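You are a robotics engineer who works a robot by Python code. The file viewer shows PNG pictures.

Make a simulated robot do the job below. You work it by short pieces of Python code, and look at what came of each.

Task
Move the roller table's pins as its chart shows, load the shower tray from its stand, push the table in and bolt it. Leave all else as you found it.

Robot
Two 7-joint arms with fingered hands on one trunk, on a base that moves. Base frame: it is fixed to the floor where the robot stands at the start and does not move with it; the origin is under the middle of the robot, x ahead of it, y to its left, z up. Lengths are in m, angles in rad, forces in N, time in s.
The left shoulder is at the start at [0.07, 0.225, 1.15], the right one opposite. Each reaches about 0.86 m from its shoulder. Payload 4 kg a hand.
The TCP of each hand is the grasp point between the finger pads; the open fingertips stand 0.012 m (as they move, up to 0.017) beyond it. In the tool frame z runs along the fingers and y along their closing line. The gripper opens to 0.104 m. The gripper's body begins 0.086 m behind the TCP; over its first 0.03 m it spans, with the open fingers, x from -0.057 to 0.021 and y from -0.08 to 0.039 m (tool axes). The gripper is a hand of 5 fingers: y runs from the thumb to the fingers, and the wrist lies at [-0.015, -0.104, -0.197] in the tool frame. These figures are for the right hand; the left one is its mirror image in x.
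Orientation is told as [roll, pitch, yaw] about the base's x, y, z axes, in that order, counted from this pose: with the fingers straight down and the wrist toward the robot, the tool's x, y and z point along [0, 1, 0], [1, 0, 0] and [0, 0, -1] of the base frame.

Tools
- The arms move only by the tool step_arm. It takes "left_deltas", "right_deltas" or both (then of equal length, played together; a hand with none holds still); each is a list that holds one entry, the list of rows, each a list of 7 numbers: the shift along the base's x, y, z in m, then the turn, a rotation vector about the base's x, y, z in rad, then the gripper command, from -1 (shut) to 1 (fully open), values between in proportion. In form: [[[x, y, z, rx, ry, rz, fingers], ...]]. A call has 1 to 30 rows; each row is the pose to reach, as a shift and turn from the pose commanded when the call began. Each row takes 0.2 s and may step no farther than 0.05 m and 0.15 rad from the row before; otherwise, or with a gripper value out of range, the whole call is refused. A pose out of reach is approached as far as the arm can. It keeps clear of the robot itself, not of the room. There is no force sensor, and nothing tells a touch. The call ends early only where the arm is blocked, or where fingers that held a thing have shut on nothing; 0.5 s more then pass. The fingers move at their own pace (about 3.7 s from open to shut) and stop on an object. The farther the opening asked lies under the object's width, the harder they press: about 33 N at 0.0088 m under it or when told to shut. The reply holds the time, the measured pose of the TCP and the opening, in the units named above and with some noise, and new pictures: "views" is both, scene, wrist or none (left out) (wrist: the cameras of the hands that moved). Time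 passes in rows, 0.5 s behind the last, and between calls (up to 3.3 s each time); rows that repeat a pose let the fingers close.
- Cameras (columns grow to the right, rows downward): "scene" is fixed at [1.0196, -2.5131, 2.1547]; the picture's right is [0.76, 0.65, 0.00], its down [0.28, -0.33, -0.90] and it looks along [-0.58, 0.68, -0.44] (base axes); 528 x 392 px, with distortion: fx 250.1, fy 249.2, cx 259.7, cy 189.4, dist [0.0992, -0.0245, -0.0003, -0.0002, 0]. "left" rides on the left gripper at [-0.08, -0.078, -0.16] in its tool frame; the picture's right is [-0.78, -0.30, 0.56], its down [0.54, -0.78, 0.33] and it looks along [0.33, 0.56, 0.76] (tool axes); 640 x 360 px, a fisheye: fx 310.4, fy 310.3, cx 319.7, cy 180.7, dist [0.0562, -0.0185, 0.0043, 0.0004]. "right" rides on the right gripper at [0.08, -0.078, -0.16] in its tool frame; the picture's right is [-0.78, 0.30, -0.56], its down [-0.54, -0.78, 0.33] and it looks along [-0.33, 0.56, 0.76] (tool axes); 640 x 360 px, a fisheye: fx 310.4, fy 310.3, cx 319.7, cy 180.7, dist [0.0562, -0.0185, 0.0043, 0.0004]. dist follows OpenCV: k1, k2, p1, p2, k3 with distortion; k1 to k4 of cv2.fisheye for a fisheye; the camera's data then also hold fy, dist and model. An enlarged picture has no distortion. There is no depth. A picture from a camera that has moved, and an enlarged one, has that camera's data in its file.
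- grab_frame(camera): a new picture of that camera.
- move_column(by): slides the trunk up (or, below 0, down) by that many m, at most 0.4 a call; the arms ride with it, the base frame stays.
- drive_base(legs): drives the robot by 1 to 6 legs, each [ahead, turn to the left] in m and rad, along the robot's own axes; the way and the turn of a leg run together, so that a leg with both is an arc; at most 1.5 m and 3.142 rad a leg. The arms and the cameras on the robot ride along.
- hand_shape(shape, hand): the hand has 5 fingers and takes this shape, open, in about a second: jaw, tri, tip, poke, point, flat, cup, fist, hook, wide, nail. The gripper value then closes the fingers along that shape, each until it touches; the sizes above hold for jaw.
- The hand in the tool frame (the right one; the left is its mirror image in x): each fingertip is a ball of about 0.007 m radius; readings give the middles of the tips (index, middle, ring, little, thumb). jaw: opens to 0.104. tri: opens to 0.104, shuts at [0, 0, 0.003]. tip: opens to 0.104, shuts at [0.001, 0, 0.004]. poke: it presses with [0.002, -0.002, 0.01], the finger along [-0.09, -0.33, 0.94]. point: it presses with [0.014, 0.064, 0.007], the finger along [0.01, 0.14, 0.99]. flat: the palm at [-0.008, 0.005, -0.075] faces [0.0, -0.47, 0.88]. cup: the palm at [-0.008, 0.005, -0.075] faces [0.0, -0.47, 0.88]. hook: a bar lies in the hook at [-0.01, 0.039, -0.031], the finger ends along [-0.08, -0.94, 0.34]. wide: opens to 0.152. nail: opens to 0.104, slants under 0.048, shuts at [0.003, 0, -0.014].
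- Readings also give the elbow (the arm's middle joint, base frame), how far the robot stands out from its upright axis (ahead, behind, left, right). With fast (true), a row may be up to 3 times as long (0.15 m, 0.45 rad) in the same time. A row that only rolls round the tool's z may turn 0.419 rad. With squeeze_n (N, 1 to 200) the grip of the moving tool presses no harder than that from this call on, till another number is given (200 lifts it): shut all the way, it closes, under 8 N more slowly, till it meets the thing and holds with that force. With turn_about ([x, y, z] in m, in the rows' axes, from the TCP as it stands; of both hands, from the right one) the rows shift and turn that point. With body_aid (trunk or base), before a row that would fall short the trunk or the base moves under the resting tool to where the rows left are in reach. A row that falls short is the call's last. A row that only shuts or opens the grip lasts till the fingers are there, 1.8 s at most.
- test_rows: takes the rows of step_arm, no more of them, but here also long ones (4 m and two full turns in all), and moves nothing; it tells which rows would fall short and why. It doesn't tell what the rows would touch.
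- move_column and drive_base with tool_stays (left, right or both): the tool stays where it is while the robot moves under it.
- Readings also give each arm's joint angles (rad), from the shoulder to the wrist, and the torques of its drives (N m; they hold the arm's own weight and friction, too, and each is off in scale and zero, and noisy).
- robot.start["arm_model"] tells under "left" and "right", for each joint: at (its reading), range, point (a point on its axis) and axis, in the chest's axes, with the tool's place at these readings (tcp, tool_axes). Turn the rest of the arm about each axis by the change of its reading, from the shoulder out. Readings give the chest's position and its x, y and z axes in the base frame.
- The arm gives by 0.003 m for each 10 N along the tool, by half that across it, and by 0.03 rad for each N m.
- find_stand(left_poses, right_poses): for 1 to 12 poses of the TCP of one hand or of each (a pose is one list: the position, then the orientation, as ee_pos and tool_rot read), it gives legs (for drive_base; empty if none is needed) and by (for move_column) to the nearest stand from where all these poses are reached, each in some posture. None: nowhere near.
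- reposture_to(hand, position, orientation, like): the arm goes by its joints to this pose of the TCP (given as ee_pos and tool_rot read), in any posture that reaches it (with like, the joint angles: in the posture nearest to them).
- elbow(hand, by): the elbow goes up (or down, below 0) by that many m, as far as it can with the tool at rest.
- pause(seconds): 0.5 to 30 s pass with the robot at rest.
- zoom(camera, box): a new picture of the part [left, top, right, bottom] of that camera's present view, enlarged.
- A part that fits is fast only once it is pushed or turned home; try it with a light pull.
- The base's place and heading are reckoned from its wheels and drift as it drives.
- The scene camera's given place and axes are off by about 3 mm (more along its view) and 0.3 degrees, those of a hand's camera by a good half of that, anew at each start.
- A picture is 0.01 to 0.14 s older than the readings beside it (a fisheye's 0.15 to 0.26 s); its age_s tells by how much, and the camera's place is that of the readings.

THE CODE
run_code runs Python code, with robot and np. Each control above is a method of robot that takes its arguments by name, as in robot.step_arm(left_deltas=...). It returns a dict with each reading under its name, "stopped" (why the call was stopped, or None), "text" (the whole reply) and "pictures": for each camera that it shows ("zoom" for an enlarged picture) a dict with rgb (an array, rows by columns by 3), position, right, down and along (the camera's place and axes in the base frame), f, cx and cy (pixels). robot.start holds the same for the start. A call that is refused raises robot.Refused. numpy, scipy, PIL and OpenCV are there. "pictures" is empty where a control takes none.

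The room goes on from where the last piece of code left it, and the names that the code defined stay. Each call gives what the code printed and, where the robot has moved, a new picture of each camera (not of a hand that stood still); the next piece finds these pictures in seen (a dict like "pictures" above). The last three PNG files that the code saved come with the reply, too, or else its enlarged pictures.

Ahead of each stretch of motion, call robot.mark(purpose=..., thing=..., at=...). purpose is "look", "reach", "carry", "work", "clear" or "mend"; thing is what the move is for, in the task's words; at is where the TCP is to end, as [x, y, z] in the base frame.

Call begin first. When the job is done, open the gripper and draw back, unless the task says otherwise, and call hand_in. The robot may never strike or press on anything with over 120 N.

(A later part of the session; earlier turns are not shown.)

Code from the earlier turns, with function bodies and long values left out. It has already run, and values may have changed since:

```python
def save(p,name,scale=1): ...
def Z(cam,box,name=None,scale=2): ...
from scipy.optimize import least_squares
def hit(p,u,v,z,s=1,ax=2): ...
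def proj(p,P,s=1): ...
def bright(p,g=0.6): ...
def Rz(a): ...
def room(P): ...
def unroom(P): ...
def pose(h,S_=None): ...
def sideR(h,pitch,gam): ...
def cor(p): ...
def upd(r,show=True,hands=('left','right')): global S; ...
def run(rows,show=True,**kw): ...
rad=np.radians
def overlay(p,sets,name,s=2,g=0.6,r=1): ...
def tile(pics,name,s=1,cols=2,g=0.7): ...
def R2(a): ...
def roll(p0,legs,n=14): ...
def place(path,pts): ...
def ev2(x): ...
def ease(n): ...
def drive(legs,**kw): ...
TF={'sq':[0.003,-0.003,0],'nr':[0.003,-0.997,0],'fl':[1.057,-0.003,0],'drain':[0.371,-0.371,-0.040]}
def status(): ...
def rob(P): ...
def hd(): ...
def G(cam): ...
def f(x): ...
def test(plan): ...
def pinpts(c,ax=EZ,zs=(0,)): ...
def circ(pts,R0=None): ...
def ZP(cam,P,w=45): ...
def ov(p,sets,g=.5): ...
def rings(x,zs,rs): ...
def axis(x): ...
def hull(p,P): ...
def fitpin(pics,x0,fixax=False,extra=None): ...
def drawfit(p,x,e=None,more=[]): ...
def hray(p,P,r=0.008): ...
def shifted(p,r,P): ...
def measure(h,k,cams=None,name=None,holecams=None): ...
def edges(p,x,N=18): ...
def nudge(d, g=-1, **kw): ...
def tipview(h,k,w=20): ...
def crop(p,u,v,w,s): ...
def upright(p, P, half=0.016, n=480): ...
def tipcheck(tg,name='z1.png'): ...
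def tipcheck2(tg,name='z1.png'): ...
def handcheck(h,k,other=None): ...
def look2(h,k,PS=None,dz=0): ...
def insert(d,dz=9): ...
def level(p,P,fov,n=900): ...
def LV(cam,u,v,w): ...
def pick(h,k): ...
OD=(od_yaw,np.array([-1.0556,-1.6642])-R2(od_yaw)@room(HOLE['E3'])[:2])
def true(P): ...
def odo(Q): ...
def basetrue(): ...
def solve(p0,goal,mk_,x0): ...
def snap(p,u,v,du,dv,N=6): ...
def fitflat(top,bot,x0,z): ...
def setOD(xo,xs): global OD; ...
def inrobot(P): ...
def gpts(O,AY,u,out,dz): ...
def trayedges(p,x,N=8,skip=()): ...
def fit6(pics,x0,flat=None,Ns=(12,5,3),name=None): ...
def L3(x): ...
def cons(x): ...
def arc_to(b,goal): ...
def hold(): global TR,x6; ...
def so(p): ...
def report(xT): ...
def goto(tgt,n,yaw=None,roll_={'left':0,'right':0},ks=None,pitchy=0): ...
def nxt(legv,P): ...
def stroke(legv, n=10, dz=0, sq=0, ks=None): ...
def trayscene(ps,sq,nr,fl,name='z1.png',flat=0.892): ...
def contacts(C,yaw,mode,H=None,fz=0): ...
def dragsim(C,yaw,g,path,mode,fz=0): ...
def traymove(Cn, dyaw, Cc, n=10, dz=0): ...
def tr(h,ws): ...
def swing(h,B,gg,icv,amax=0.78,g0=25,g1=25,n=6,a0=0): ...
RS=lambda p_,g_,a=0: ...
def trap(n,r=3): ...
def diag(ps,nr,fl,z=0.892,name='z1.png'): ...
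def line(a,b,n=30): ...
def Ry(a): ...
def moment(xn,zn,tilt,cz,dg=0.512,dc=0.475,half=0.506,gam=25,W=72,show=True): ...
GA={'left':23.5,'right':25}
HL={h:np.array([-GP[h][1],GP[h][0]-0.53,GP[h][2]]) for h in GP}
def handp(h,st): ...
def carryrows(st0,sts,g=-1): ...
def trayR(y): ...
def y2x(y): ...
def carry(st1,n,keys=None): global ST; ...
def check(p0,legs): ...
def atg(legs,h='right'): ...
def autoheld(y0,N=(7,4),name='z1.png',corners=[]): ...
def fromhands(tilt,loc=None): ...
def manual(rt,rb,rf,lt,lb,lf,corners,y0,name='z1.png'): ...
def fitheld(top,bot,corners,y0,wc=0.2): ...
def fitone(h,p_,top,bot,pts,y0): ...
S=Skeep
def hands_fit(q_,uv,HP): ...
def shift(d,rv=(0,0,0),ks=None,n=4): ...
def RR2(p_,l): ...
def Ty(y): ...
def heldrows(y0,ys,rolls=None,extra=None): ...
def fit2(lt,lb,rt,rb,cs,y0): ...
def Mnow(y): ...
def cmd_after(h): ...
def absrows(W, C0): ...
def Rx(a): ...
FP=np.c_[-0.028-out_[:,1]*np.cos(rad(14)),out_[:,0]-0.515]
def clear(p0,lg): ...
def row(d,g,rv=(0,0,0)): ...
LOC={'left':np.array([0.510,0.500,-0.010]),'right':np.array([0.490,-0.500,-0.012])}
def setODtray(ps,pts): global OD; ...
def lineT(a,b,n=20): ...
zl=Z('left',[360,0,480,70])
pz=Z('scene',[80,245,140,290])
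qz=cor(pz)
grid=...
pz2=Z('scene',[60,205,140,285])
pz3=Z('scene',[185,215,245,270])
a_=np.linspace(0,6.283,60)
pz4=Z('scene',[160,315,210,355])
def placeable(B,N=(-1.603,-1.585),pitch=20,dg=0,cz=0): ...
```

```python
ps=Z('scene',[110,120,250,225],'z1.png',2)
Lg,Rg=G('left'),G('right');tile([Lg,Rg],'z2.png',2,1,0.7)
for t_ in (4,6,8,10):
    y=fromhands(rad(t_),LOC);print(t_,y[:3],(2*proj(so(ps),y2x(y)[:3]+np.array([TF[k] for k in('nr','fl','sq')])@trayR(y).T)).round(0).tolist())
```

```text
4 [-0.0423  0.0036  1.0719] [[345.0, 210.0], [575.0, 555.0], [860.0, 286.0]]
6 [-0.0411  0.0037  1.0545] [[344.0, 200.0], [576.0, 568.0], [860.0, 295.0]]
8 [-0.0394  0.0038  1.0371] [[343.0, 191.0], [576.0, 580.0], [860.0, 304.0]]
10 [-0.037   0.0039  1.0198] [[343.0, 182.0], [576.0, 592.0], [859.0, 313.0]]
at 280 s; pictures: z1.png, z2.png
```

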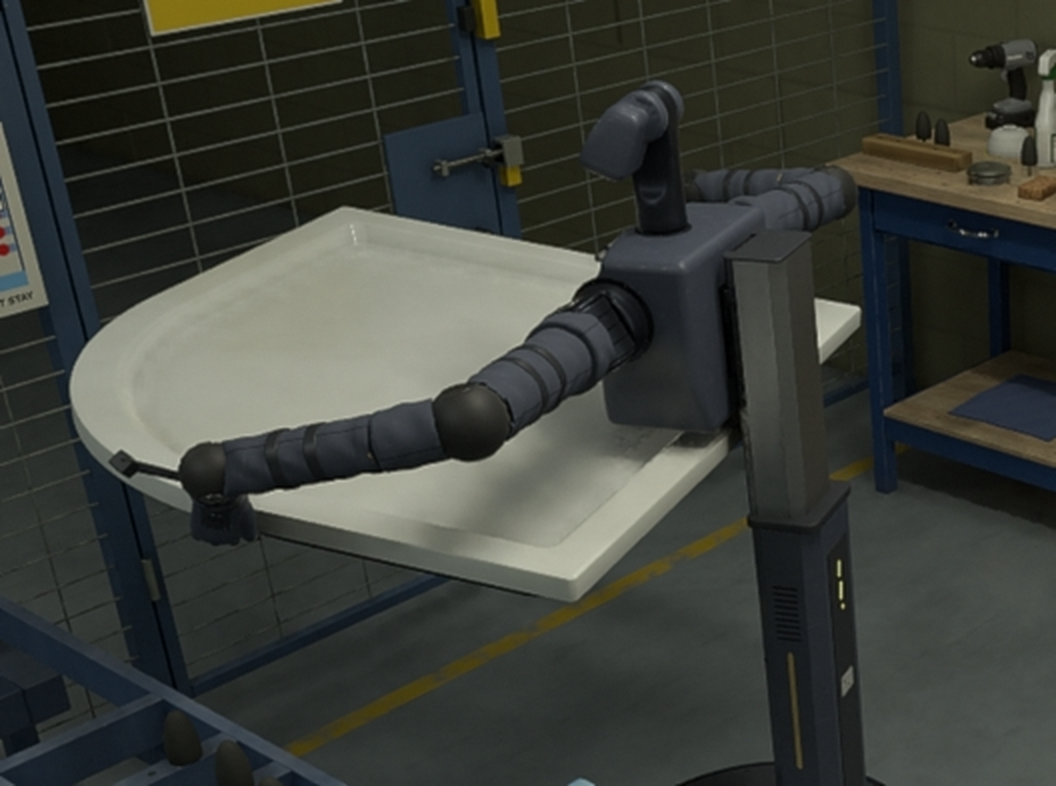

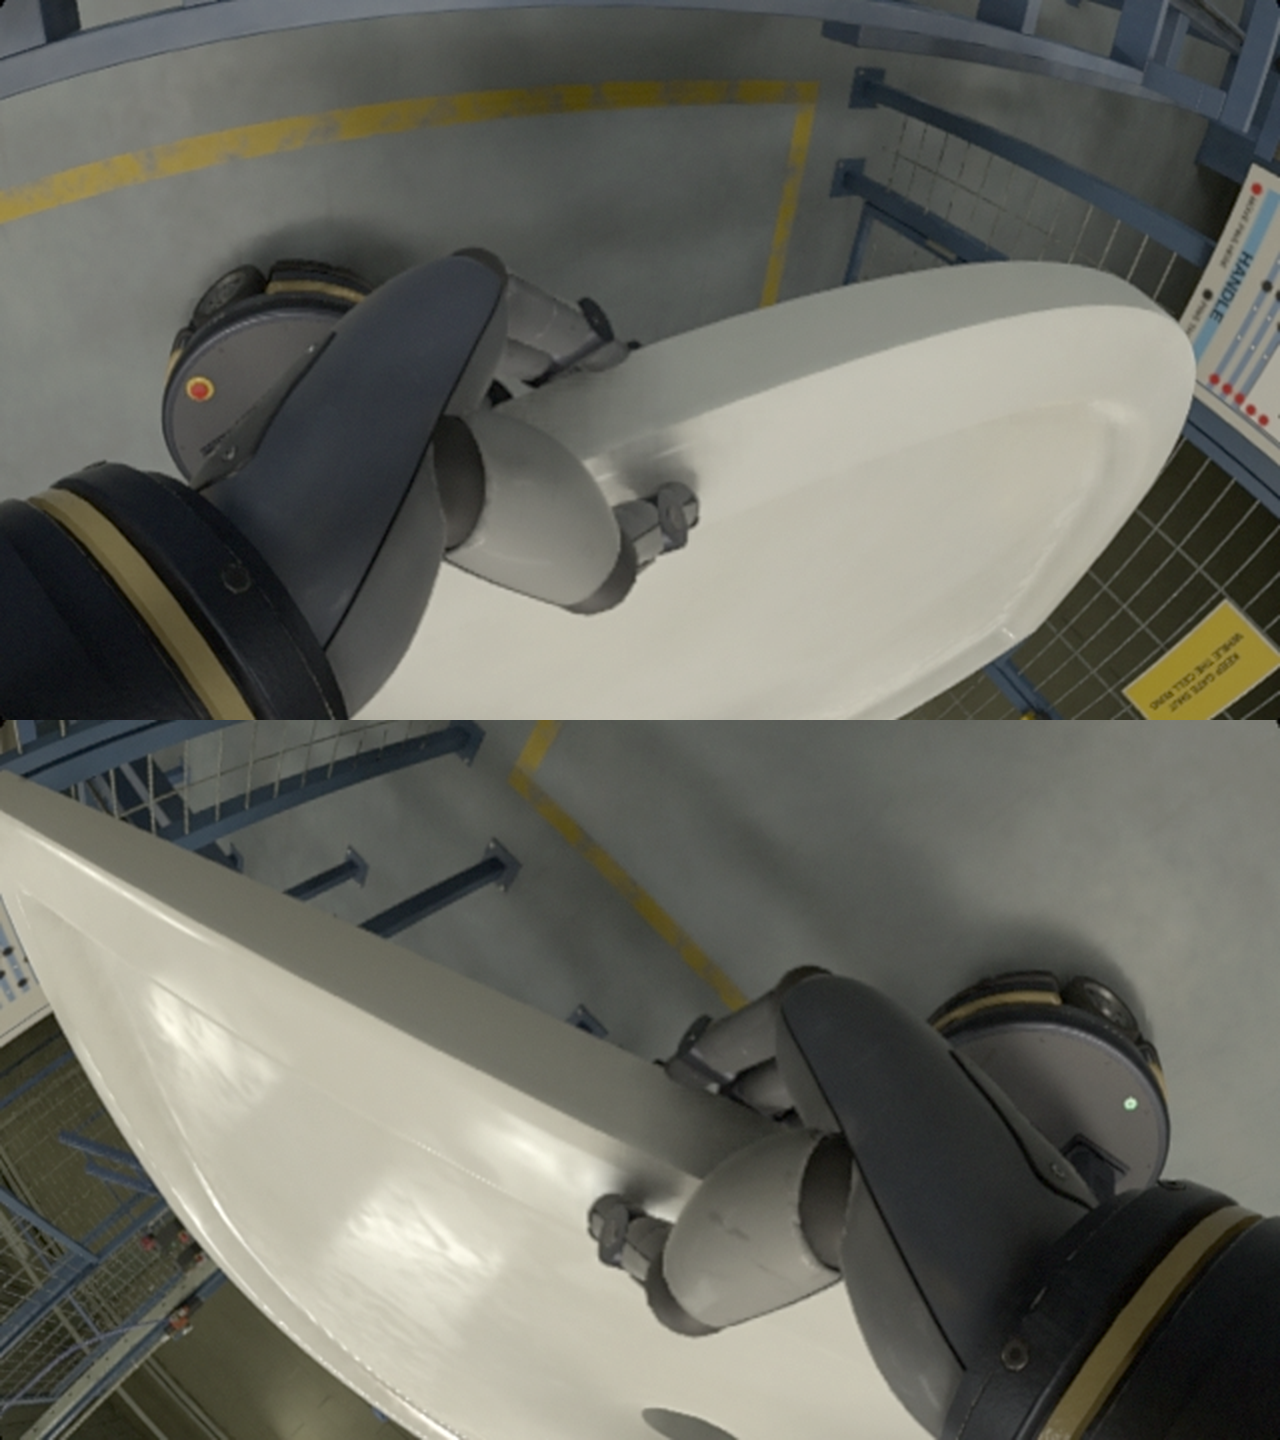

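```python
rows=shift([0.013,0,0.018],{'left':[0.055,-0.035,0.012],'right':[-0.065,-0.025,-0.012]},[0]+list(ease(6))+[1])
robot.mark(purpose='mend',thing='shower tray',at=[float(v) for v in pose('right')[0]+rows['right_deltas'][0][-1][:3]])
r=run(rows);status()
ps=Z('scene',[110,120,250,225],'z1.png',2)
Lg,Rg=G('left'),G('right');tile([Lg,Rg],'z2.png',2,1,0.7)
GOAL=np.array([-1.512,-1.505,rad(-85)])
for rm in (0.36,0.33,0.3):
    lg=solve(basetrue(),GOAL,lambda x:[[rm*abs(t),t] for t in x],[1.2,-.6,.6]);path=roll(basetrue(),lg,20)
    F_=place(path,FP);H_=place(path,np.array([[0.45,-0.6],[0.9,-0.45]]));m=H_[...,1]<-1.5
    print(rm,np.round(lg,3).tolist(),(roll(basetrue(),lg,1)*[1,1,57.3]).round(3).tolist(),'min X tray',F_[...,0].min().round(3),'hand/base over table',H_[...,0][m].min().round(3),'leg',np.linalg.norm(path[:,:2]-[-1.715,-1.747],axis=1).min().round(3),clear(basetrue(),lg).round(2))
```

```text
t 282.2 stopped None base [-1.1208, -0.8676, -2.678] chest z 1.2433
  left [-1.3271, -1.5331, 1.1166] [-1.262, 1.219, -1.93] w 0.013 q [1.096, 1.698, -1.197, 1.436, 2.482, -1.154, 1.363] tau [24.99, 16.86, 28.29, -1.71, 8.17, 3.11, -0.5] el [-0.9202, -1.3859, 1.26]
  right [-1.7532, -0.6315, 1.112] [1.427, 1.204, 2.983] w 0.0173 q [1.691, 1.791, -1.74, 1.566, -0.723, 1.11, -1.738] tau [18.68, -3.32, 20.57, -0.67, 7.66, -4.53, -0.53] el [-1.3813, -0.3812, 1.2307]
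  NOTE ["left joints allow a turn about the tool's z of: [1.571, -1.047]", "right joints allow a turn about the tool's z of: [1.222, -1.396]"]
 lean [ 0.0104 -0.0002] chest off [ 0.0086 -0.0033  1.2433]
  left cmd [0.4737 0.5031 1.1381] meas [0.4821 0.503  1.1166] rot cmd [-0.037 -0.287 -0.063] meas [-0.074 -0.255 -0.038] F [ 1.1 -0.5 51.2 -0.8  0.5  0.3]
    tips y [0.0276, 0.0124, 0.0065, 0.0231, -0.0118] thumb x -0.0036
  right cmd [ 0.4536 -0.4944  1.1315] meas [ 0.4601 -0.494   1.112 ] rot cmd [ 0.044 -0.32   0.01 ] meas [ 0.104 -0.305  0.006] F [-7.3 -0.3 32.2 -2.3  1.6  0.2]
    tips y [0.0314, 0.0092, 0.0082, 0.0229, -0.0086] thumb x 0.0028
0.36 [[0.399, 1.109], [0.18, -0.499], [0.235, 0.653]] [[-1.181, -0.803, -157.384], [-1.402, -1.112, -93.837], [-1.457, -1.281, -122.435], [-1.512, -1.505, -85.006]] min X tray -2.397 hand/base over table -2.32 leg 0.316 [ 1.17  0.8   0.11 -0.02  0.2 ]
0.33 [[0.376, 1.139], [0.198, -0.6], [0.239, 0.724]] [[-1.181, -0.803, -157.384], [-1.384, -1.096, -92.115], [-1.449, -1.28, -126.508], [-1.512, -1.505, -85.006]] min X tray -2.423 hand/base over table -2.346 leg 0.316 [ 1.17  0.8   0.08 -0.05  0.17]
0.3 [[0.355, 1.184], [0.217, -0.724], [0.241, 0.803]] [[-1.181, -0.803, -157.384], [-1.366, -1.083, -89.553], [-1.439, -1.282, -131.037], [-1.512, -1.505, -85.006]] min X tray -2.447 hand/base over table -2.37 leg 0.316 [ 1.17  0.8   0.05 -0.09  0.14]
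at 282 s; pictures: scene, right, left, z1.png, z2.png
```

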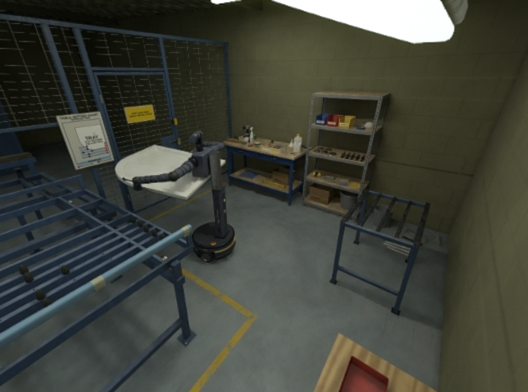

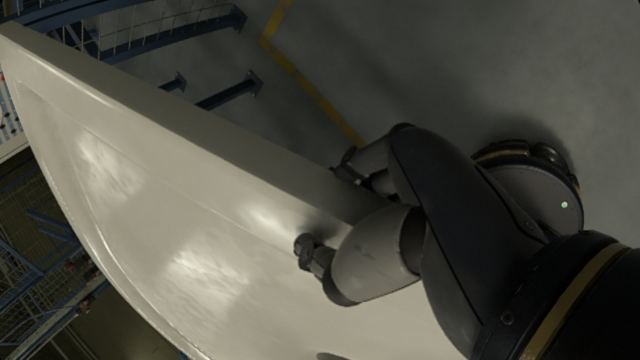

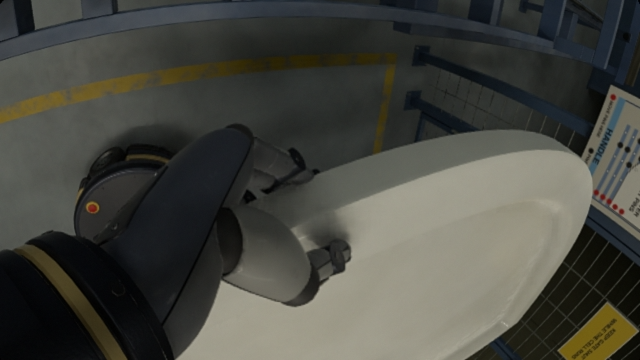

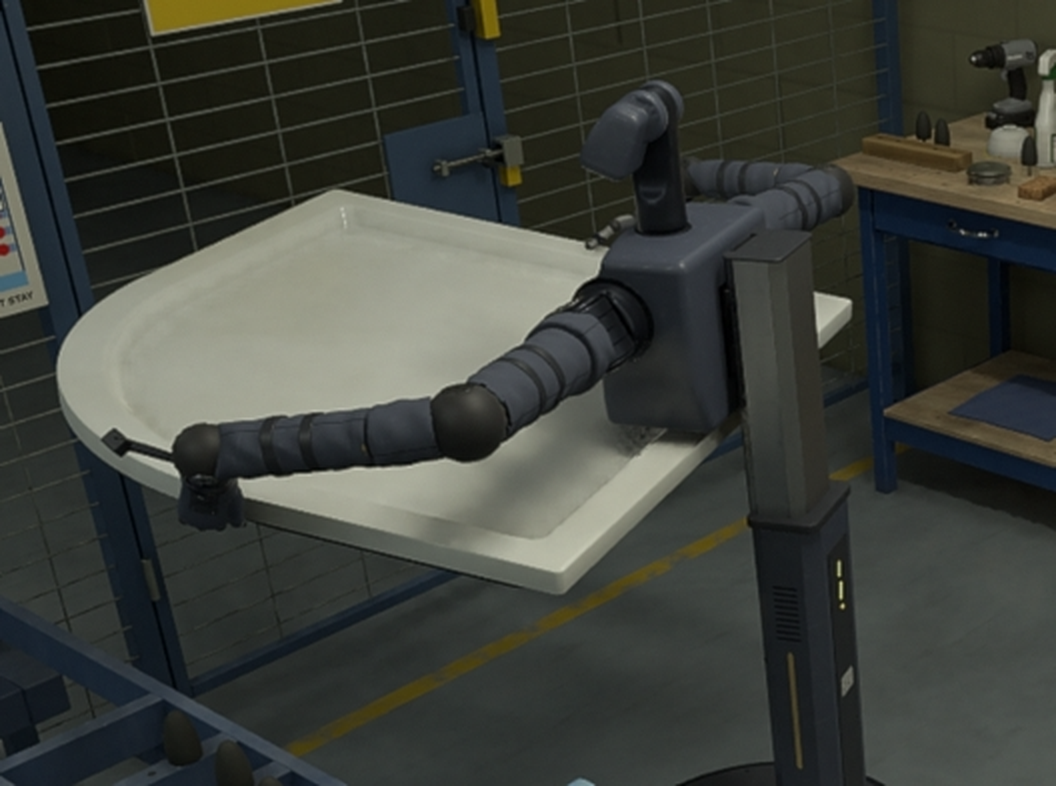

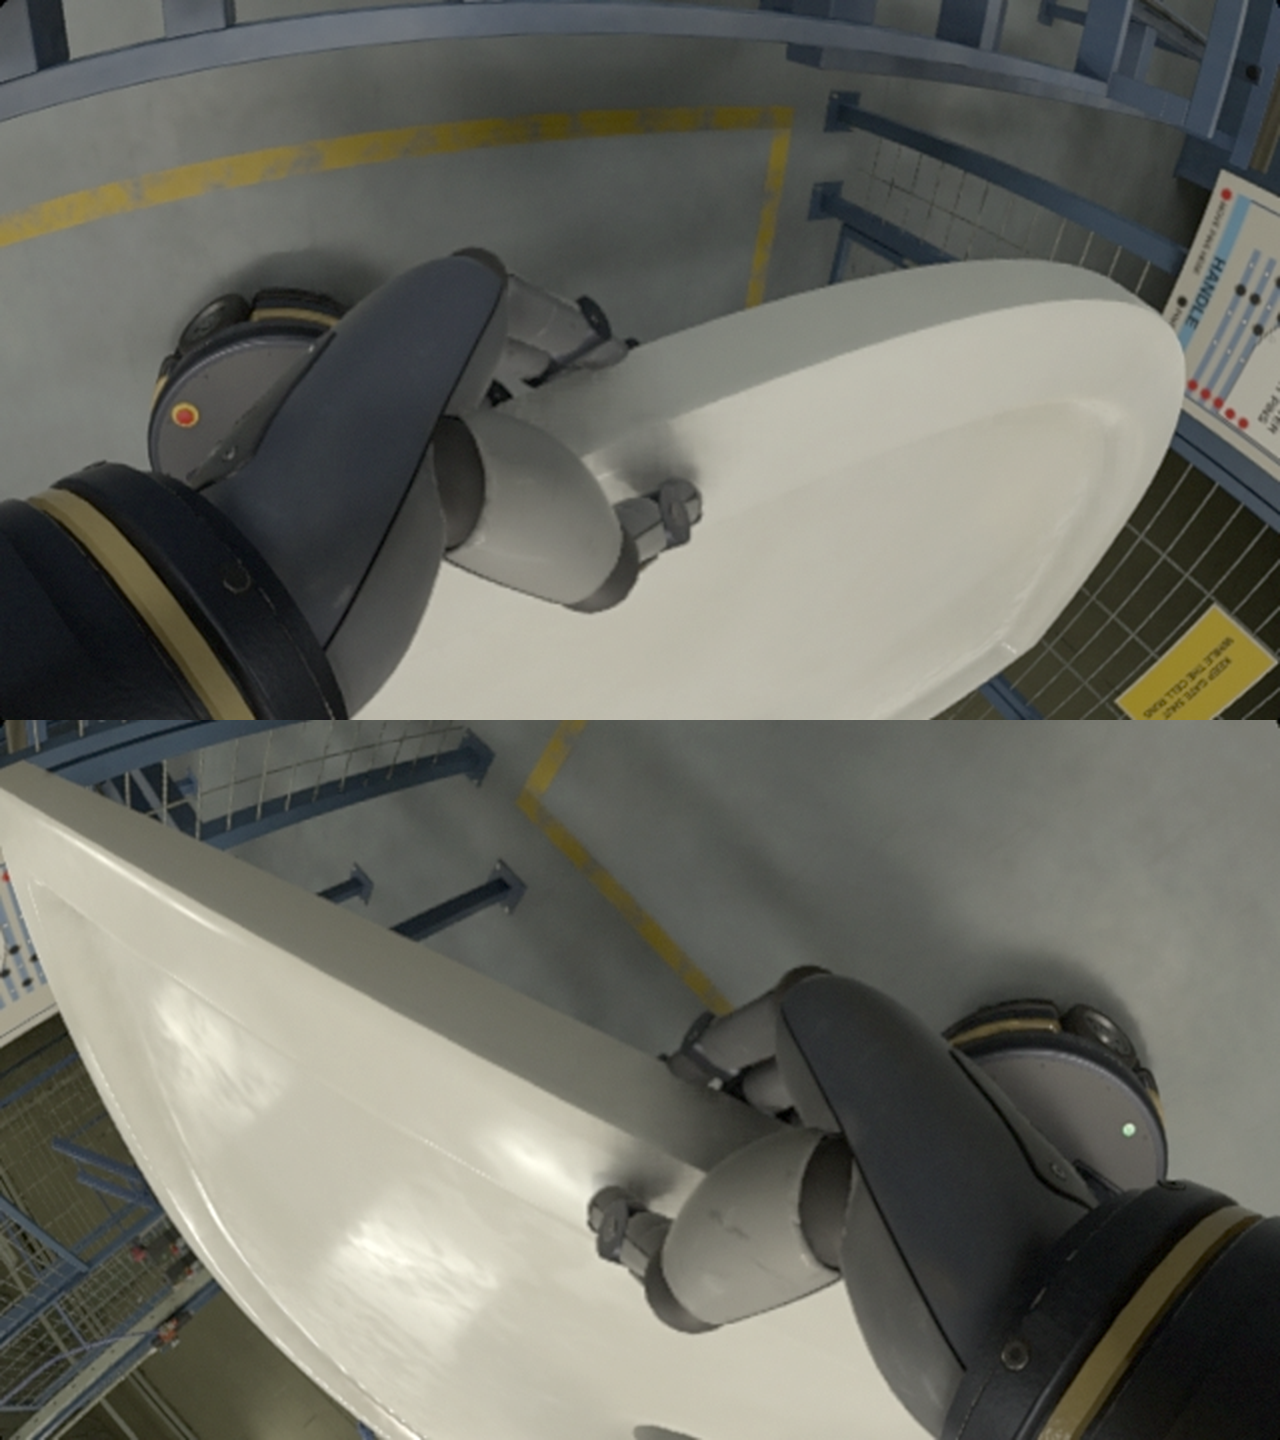

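```python
yT=fit2([(700,400),(900,331),(1080,299),(1185,375),(1120,520)],[(680,331),(850,282),(1010,259)],[(100,866),(400,1030),(660,1149),(60,1040),(170,1242),(370,1425)],[(70,786),(300,905),(600,1037)],[('nr',RR2(Lg,[(1026,650)])[0])],fromhands(rad(7.5),LOC))
setODtray(ps,{'nr':(335,190),'fl':(559,574),'sq':(851,300)})
lg=solve(basetrue(),GOAL,lambda x:[[0.36*abs(t),t] for t in x],[1.2,-.6,.6]);print(np.round(lg,3).tolist())
assert 1.03<yT[2]<1.07 and yT[0]>-0.04 and abs(lg[0][1]-1.11)<0.12
robot.mark(purpose='carry',thing='shower tray',at=atg(lg))
t0=S['time'];r=drive(lg);print('took',S['time']-t0,basetrue(),'goal',GOAL);status()
ps=Z('scene',[0,130,220,295],'z1.png',2)
Lg,Rg=G('left'),G('right');tile([Lg,Rg],'z2.png',2,1,0.7)
```

```text
near edge [-0.0288  0.0112  1.0434] roll,tilt,yaw [ 0.5  8.4 -0.3] res [0.2, -0.4, -0.6, 0.2, 2.1, 1.5, 0.9, -1.3, -1.6, -2.6, 0.6, 0.9, 0.3, -0.7, -0.6, 1.1, -0.8, -1.1, -1.3, -0.5]
  left tcp in tray [ 1.0242 -0.5138 -0.0063]
  right tcp in tray [ 0.0272 -0.4961 -0.0002]
OD (np.float64(0.013937889265696892), array([-0.0109, -0.0159])) [-0.1 -2.3  0.4  0.2 -0.4  1.7] base [-1.1888 -0.8042 -2.747 ] -157.38951530578933
[[0.406, 1.127], [0.178, -0.495], [0.227, 0.631]]
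t 289.1 stopped None base [-1.3857, -1.5887, -1.379] chest z 1.2434
  left [-0.7977, -1.9668, 1.1165] [-1.269, 1.219, -0.643] w 0.0132 q [1.094, 1.698, -1.197, 1.436, 2.487, -1.152, 1.358] tau [24.74, 17.01, 28.54, -1.79, 8.33, 2.99, -0.49] el [-0.832, -1.5361, 1.2595]
  right [-1.7826, -2.1331, 1.1107] [1.418, 1.203, -2.01] w 0.0181 q [1.682, 1.791, -1.733, 1.571, -0.724, 1.107, -1.738] tau [18.28, -2.34, 21.14, -0.18, 7.47, -4.57, -0.36] el [-1.923, -1.7087, 1.2345]
 room pose [-1.5125 -1.4685 -1.4619]
  NOTE ['cut short: leg 1']
took 6.900000000000034 [-1.5028 -1.5053 -1.448 ] goal [-1.512  -1.505  -1.4835]
 lean [0.0108 0.0006] chest off [0.0109 0.0008 1.2434]
  left cmd [0.4739 0.5039 1.1214] meas [0.4833 0.5051 1.1165] rot cmd [-0.079 -0.265 -0.052] meas [-0.076 -0.256 -0.043] F [ 1.1  1.3 51.5 -0.7 -0.6  0.2]
    tips y [0.0277, 0.0124, 0.0065, 0.0231, -0.0118] thumb x -0.0036
  right cmd [ 0.4498 -0.4921  1.1164] meas [ 0.4588 -0.4934  1.1107] rot cmd [ 0.113 -0.324  0.026] meas [ 0.101 -0.304  0.006] F [ 0.  -4.3 33.3 -2.1 -1.4 -0.5]
    tips y [0.0314, 0.0092, 0.0082, 0.0229, -0.0086] thumb x 0.0028
at 289 s; pictures: scene, right, left, z1.png, z2.png
```

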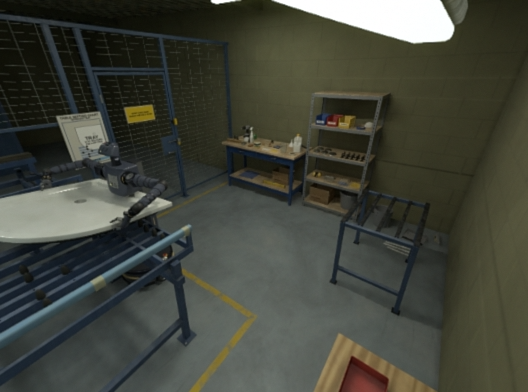

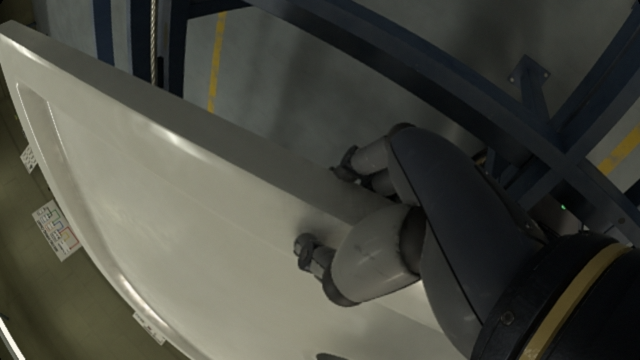

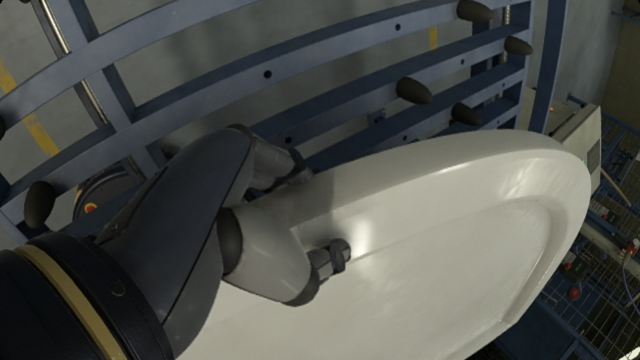

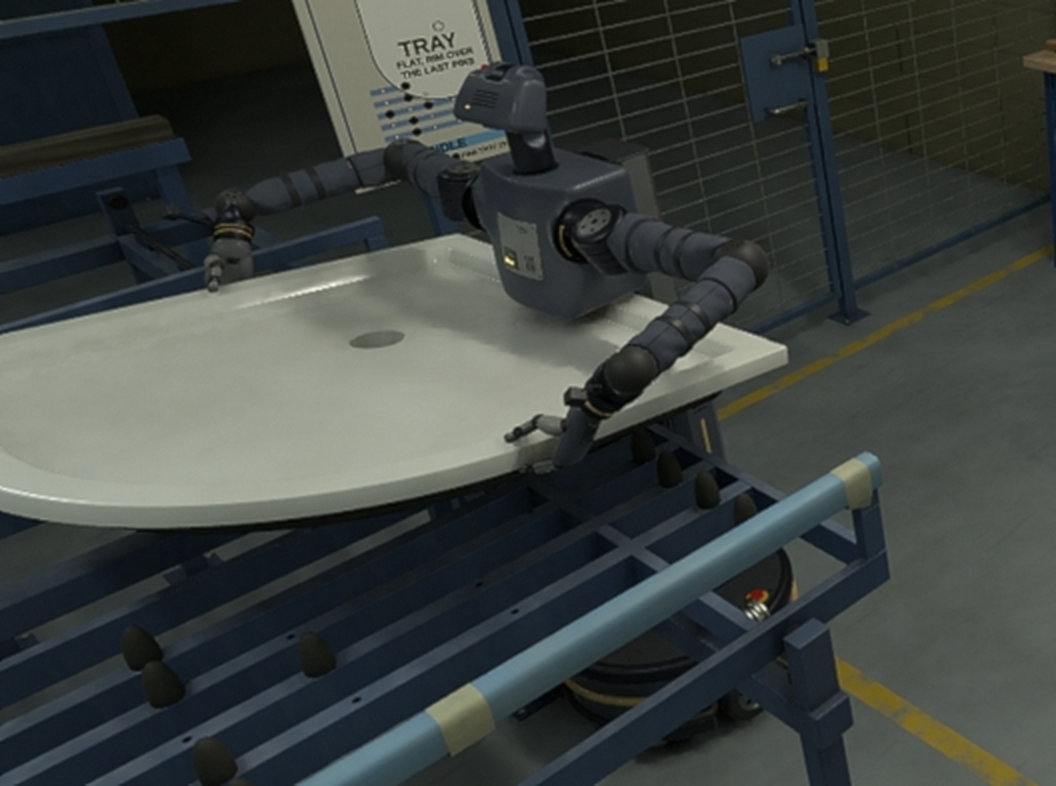

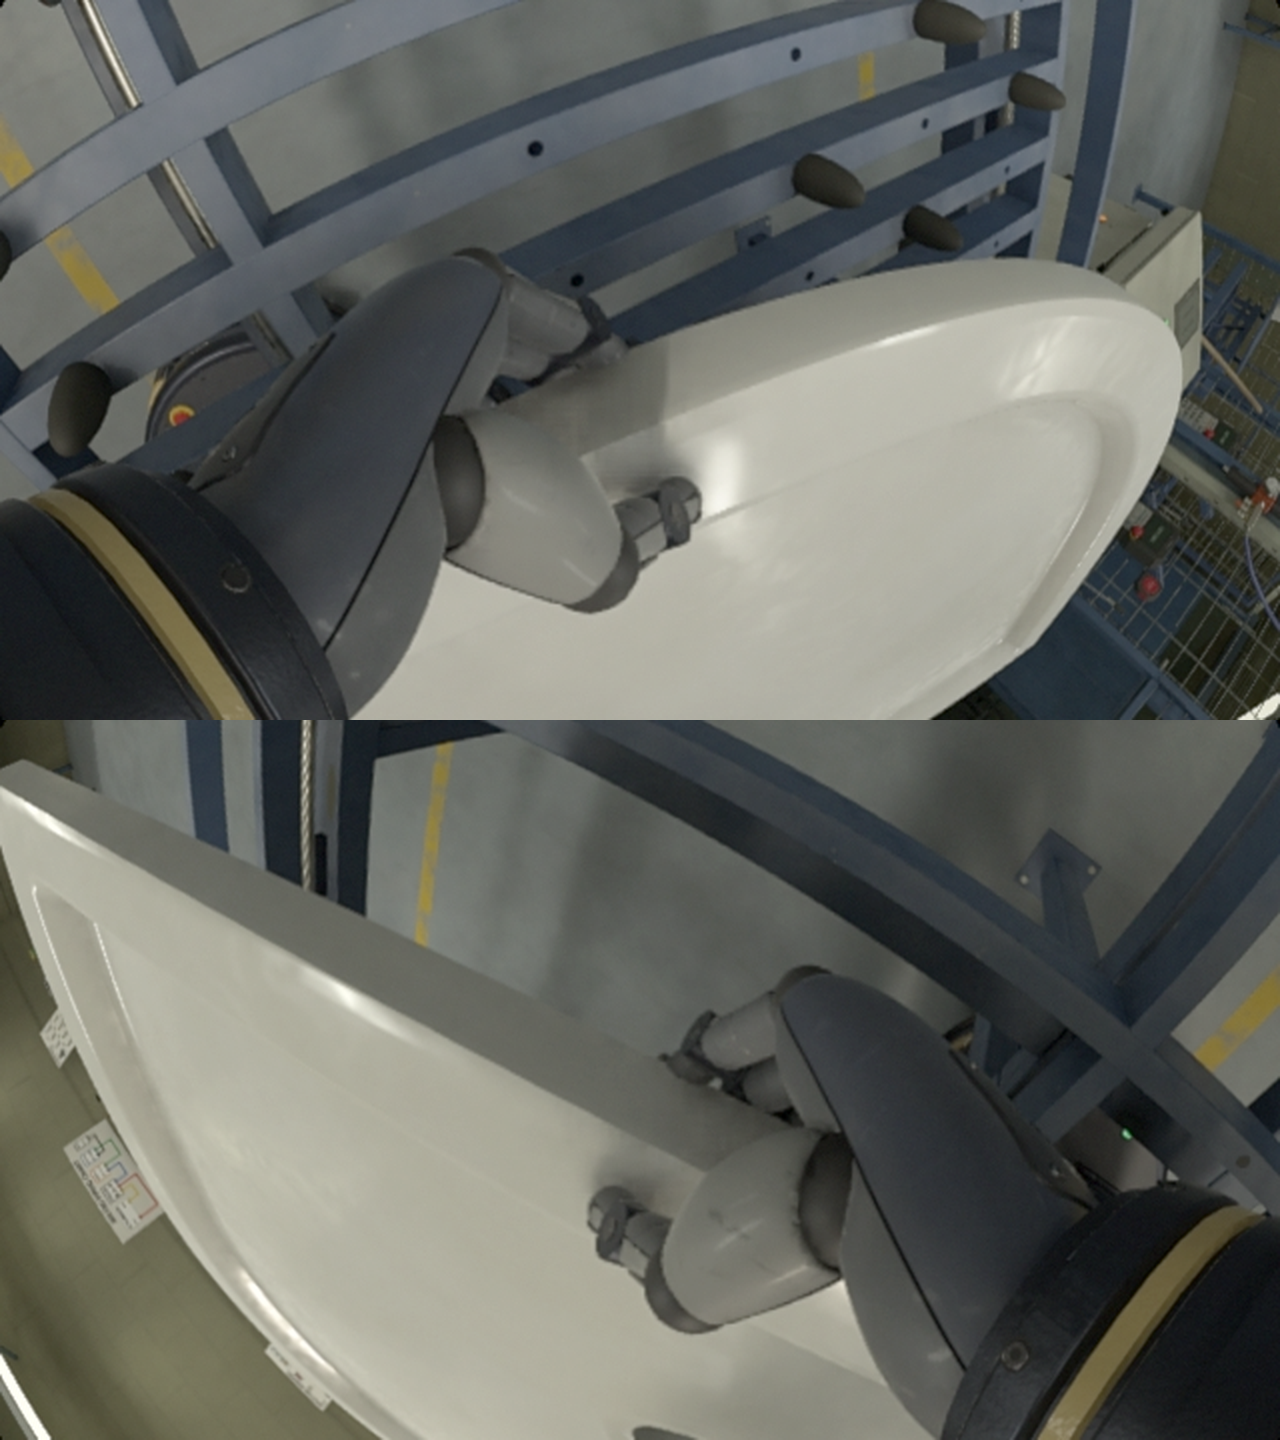

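```python
q=cor(ps)
HS={k:room(hit(q,u/2-.25,v/2-.25,0.841)) for k,(u,v) in dict(D2=(515,611),D3=(480,584),C2=(356,700),C4=(291,636),B3=(187,739)).items()}
HO={k:room(hit(Lg,u/2-.25,v/2-.25,0.841)) for k,(u,v) in dict(D2=(535,148),D3=(576,280),C2=(795,54),C4=(809,275),B3=(924,123),A4=(1006,170),A5=(996,245)).items()}
s=least_squares(lambda x:np.concatenate([R2(x[0])@HO[k][:2]+x[1:]-HS[k][:2] for k in HS]),np.r_[OD[0],OD[1]]);print(s.x,s.fun.round(3))
print({k:v[:2].round(3) for k,v in HS.items()})
OD=(s.x[0],s.x[1:]);print('base',basetrue(),np.degrees(basetrue()[2]))
print('tips hand',{k:true(hit(Lg,u/2,v/2,0.907))[:2].round(3) for k,(u,v) in dict(E3=(67,447),C3=(858,194),B4=(958,243),B2=(982,29),A3=(1062,101)).items()})
print('tips scene',{k:room(hit(q,u/2,v/2,0.909))[:2].round(3) for k,(u,v) in dict(B5=(131,626),B4=(152,661),C3=(308,631),E3=(702,472),E4=(665,450),E2=(743,493)).items()})
for k,(u,v) in dict(fl=(787,347),sq=(456,235)).items():
    P=y2x(yT)[:3]+trayR(yT)@TF[k];print(k,true(P).round(3),2*proj(so(ps),P)[0],(u,v))
print(placeable(basetrue()),placeable(basetrue(),pitch=22,dg=6),'leg',np.linalg.norm(basetrue()[:2]-[-1.715,-1.747]))
pz=Z('scene',[100,195,180,255]);save(bright(pz,0.5),'z1.png',2);pz2=Z('scene',[0,228,90,296]);save(bright(pz2,0.5),'z2.png',2)
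```

```text
[-0.0261  0.0518 -0.0794] [-0.001 -0.003 -0.001 -0.002 -0.002  0.001  0.003  0.001  0.     0.004]
{'D2': array([-0.946, -2.012]), 'D3': array([-1.057, -2.012]), 'C2': array([-0.946, -2.243]), 'C4': array([-1.172, -2.243]), 'B3': array([-1.059, -2.413])}
base [-1.4985 -1.5079 -1.488 ] -85.2538985537266
tips hand {'E3': array([-0.948, -1.67 ]), 'C3': array([-1.054, -2.244]), 'B4': array([-1.168, -2.395]), 'B2': array([-0.947, -2.409]), 'A3': array([-1.057, -2.584])}
tips scene {'B5': array([-1.285, -2.389]), 'B4': array([-1.172, -2.397]), 'C3': array([-1.059, -2.242]), 'E3': array([-0.943, -1.664]), 'E4': array([-1.059, -1.662]), 'E2': array([-0.83, -1.66])}
fl [-0.964 -1.44   1.048] [787.6885 349.771 ] (787, 347)
sq [-2.015 -1.523  1.04 ] [464.5041 235.9399] (456, 235)
(array([ 0.068, -0.111]), [0.557, 'every', 0.661, 'right']) (array([ 0.068, -0.111]), [0.535, 'every', 0.638, 'every']) leg 0.32254437379157236
at 289 s; pictures: scene, z1.png, z2.png
```

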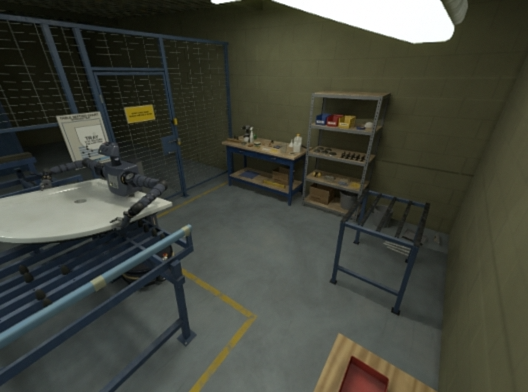

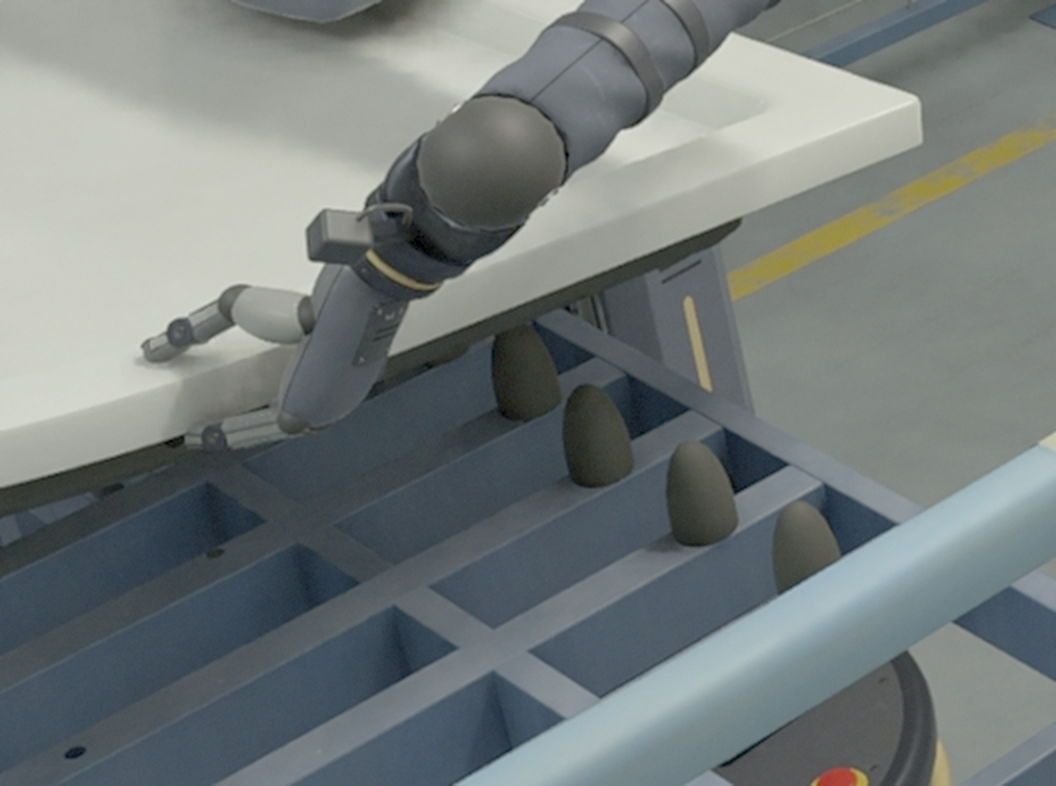

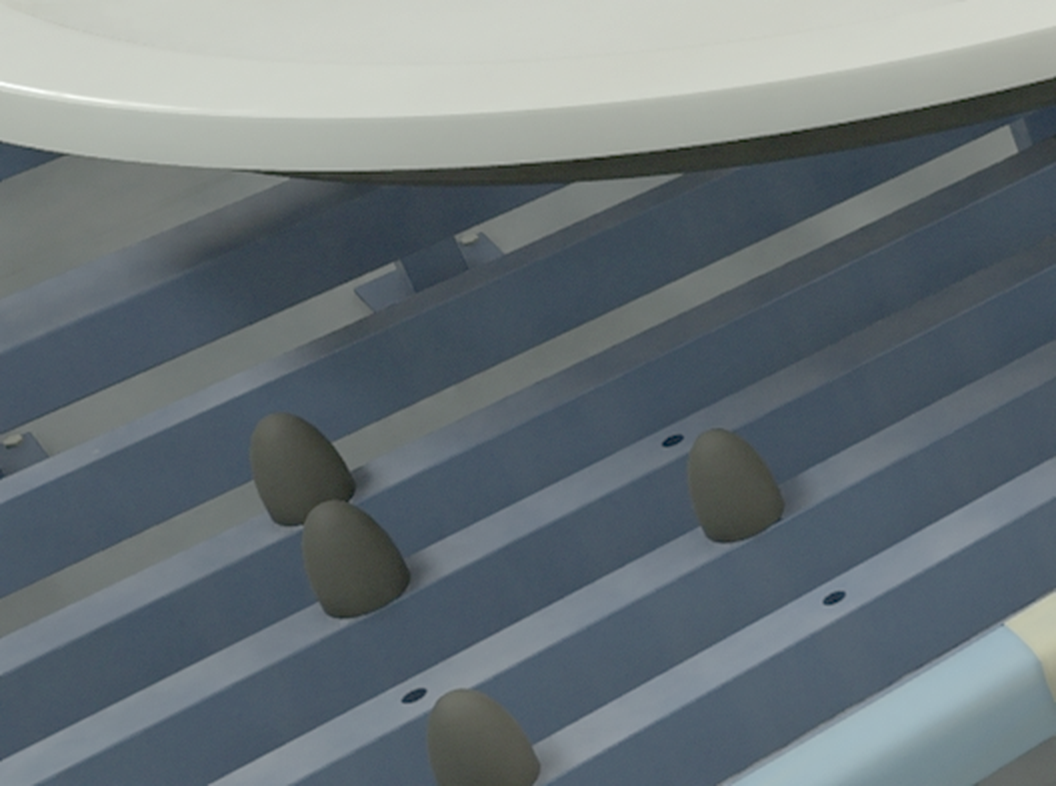

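```python
rows={}
for h,s,dz,rl in(('left',1,0.0165,0.045),('right',-1,0.015,0.055)):
    rows[h+'_deltas']=[[row(Rz(hd())@[fx,0,dz*k],-1,Rz(hd())@[s*rl*k,0,s*0.01*k]) for k,fx in((1.8,0.003),(1.8,0.006),(1.3,0.009),(1.0,0.01))]]
robot.mark(purpose='carry',thing='shower tray',at=[float(v) for v in odo([-2.112,-2.088,0.92])])
r=run(rows);status()
ps=Z('scene',[0,150,200,300]);save(bright(ps,0.6),'z1.png',2)
Lg,Rg=G('left'),G('right');tile([Lg,Rg],'z2.png',2,1,0.7)
```

```text
t 290.0 stopped stopped in row 2 (right hand): the arm was blocked; the commanded pose is now the measured one base [-1.3857, -1.5884, -1.379] chest z 1.242
  left [-0.7996, -1.9628, 1.0971] [-1.348, 1.25, -0.728] w 0.0131 q [1.066, 1.691, -1.246, 1.407, 2.564, -1.15, 1.281] tau [24.52, 18.17, 27.74, -1.14, 9.02, 1.62, -0.42] el [-0.8309, -1.5365, 1.2578]
  right [-1.7851, -2.1257, 1.0836] [1.571, 1.214, -1.859] w 0.0183 q [1.663, 1.792, -1.833, 1.543, -0.6, 1.065, -1.88] tau [18.91, -3.09, 21.38, 0.95, 8.98, -2.4, -0.51] el [-1.9241, -1.7065, 1.2323]
  NOTE ["left joints allow a turn about the tool's z of: [1.571, -1.047]", "right joints allow a turn about the tool's z of: [1.396, -1.396]", 'stopped in row 2 (right hand): the arm was blocked; the commanded pose is now the measured one']
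 lean [ 0.0114 -0.0001] chest off [ 0.0105 -0.0005  1.242 ]
  left cmd [0.4717 0.5038 1.1244] meas [0.4793 0.504  1.0971] rot cmd [-0.073 -0.243 -0.056] meas [-0.117 -0.25  -0.048] F [-0.4  2.5 52.1 -0.7 -0.4  0.4]
    tips y [0.0265, 0.011, 0.0066, 0.026, -0.013] thumb x -0.0016
  right cmd [ 0.4488 -0.4916  1.1171] meas [ 0.4513 -0.4945  1.0836] rot cmd [ 0.073 -0.319  0.003] meas [ 0.154 -0.323  0.007] F [-0.1 -4.8 35.9 -1.9 -1.8  0.2]
    tips y [0.0314, 0.0092, 0.0086, 0.024, -0.0079] thumb x 0.0028
at 290 s; pictures: scene, right, left, z1.png, z2.png
```

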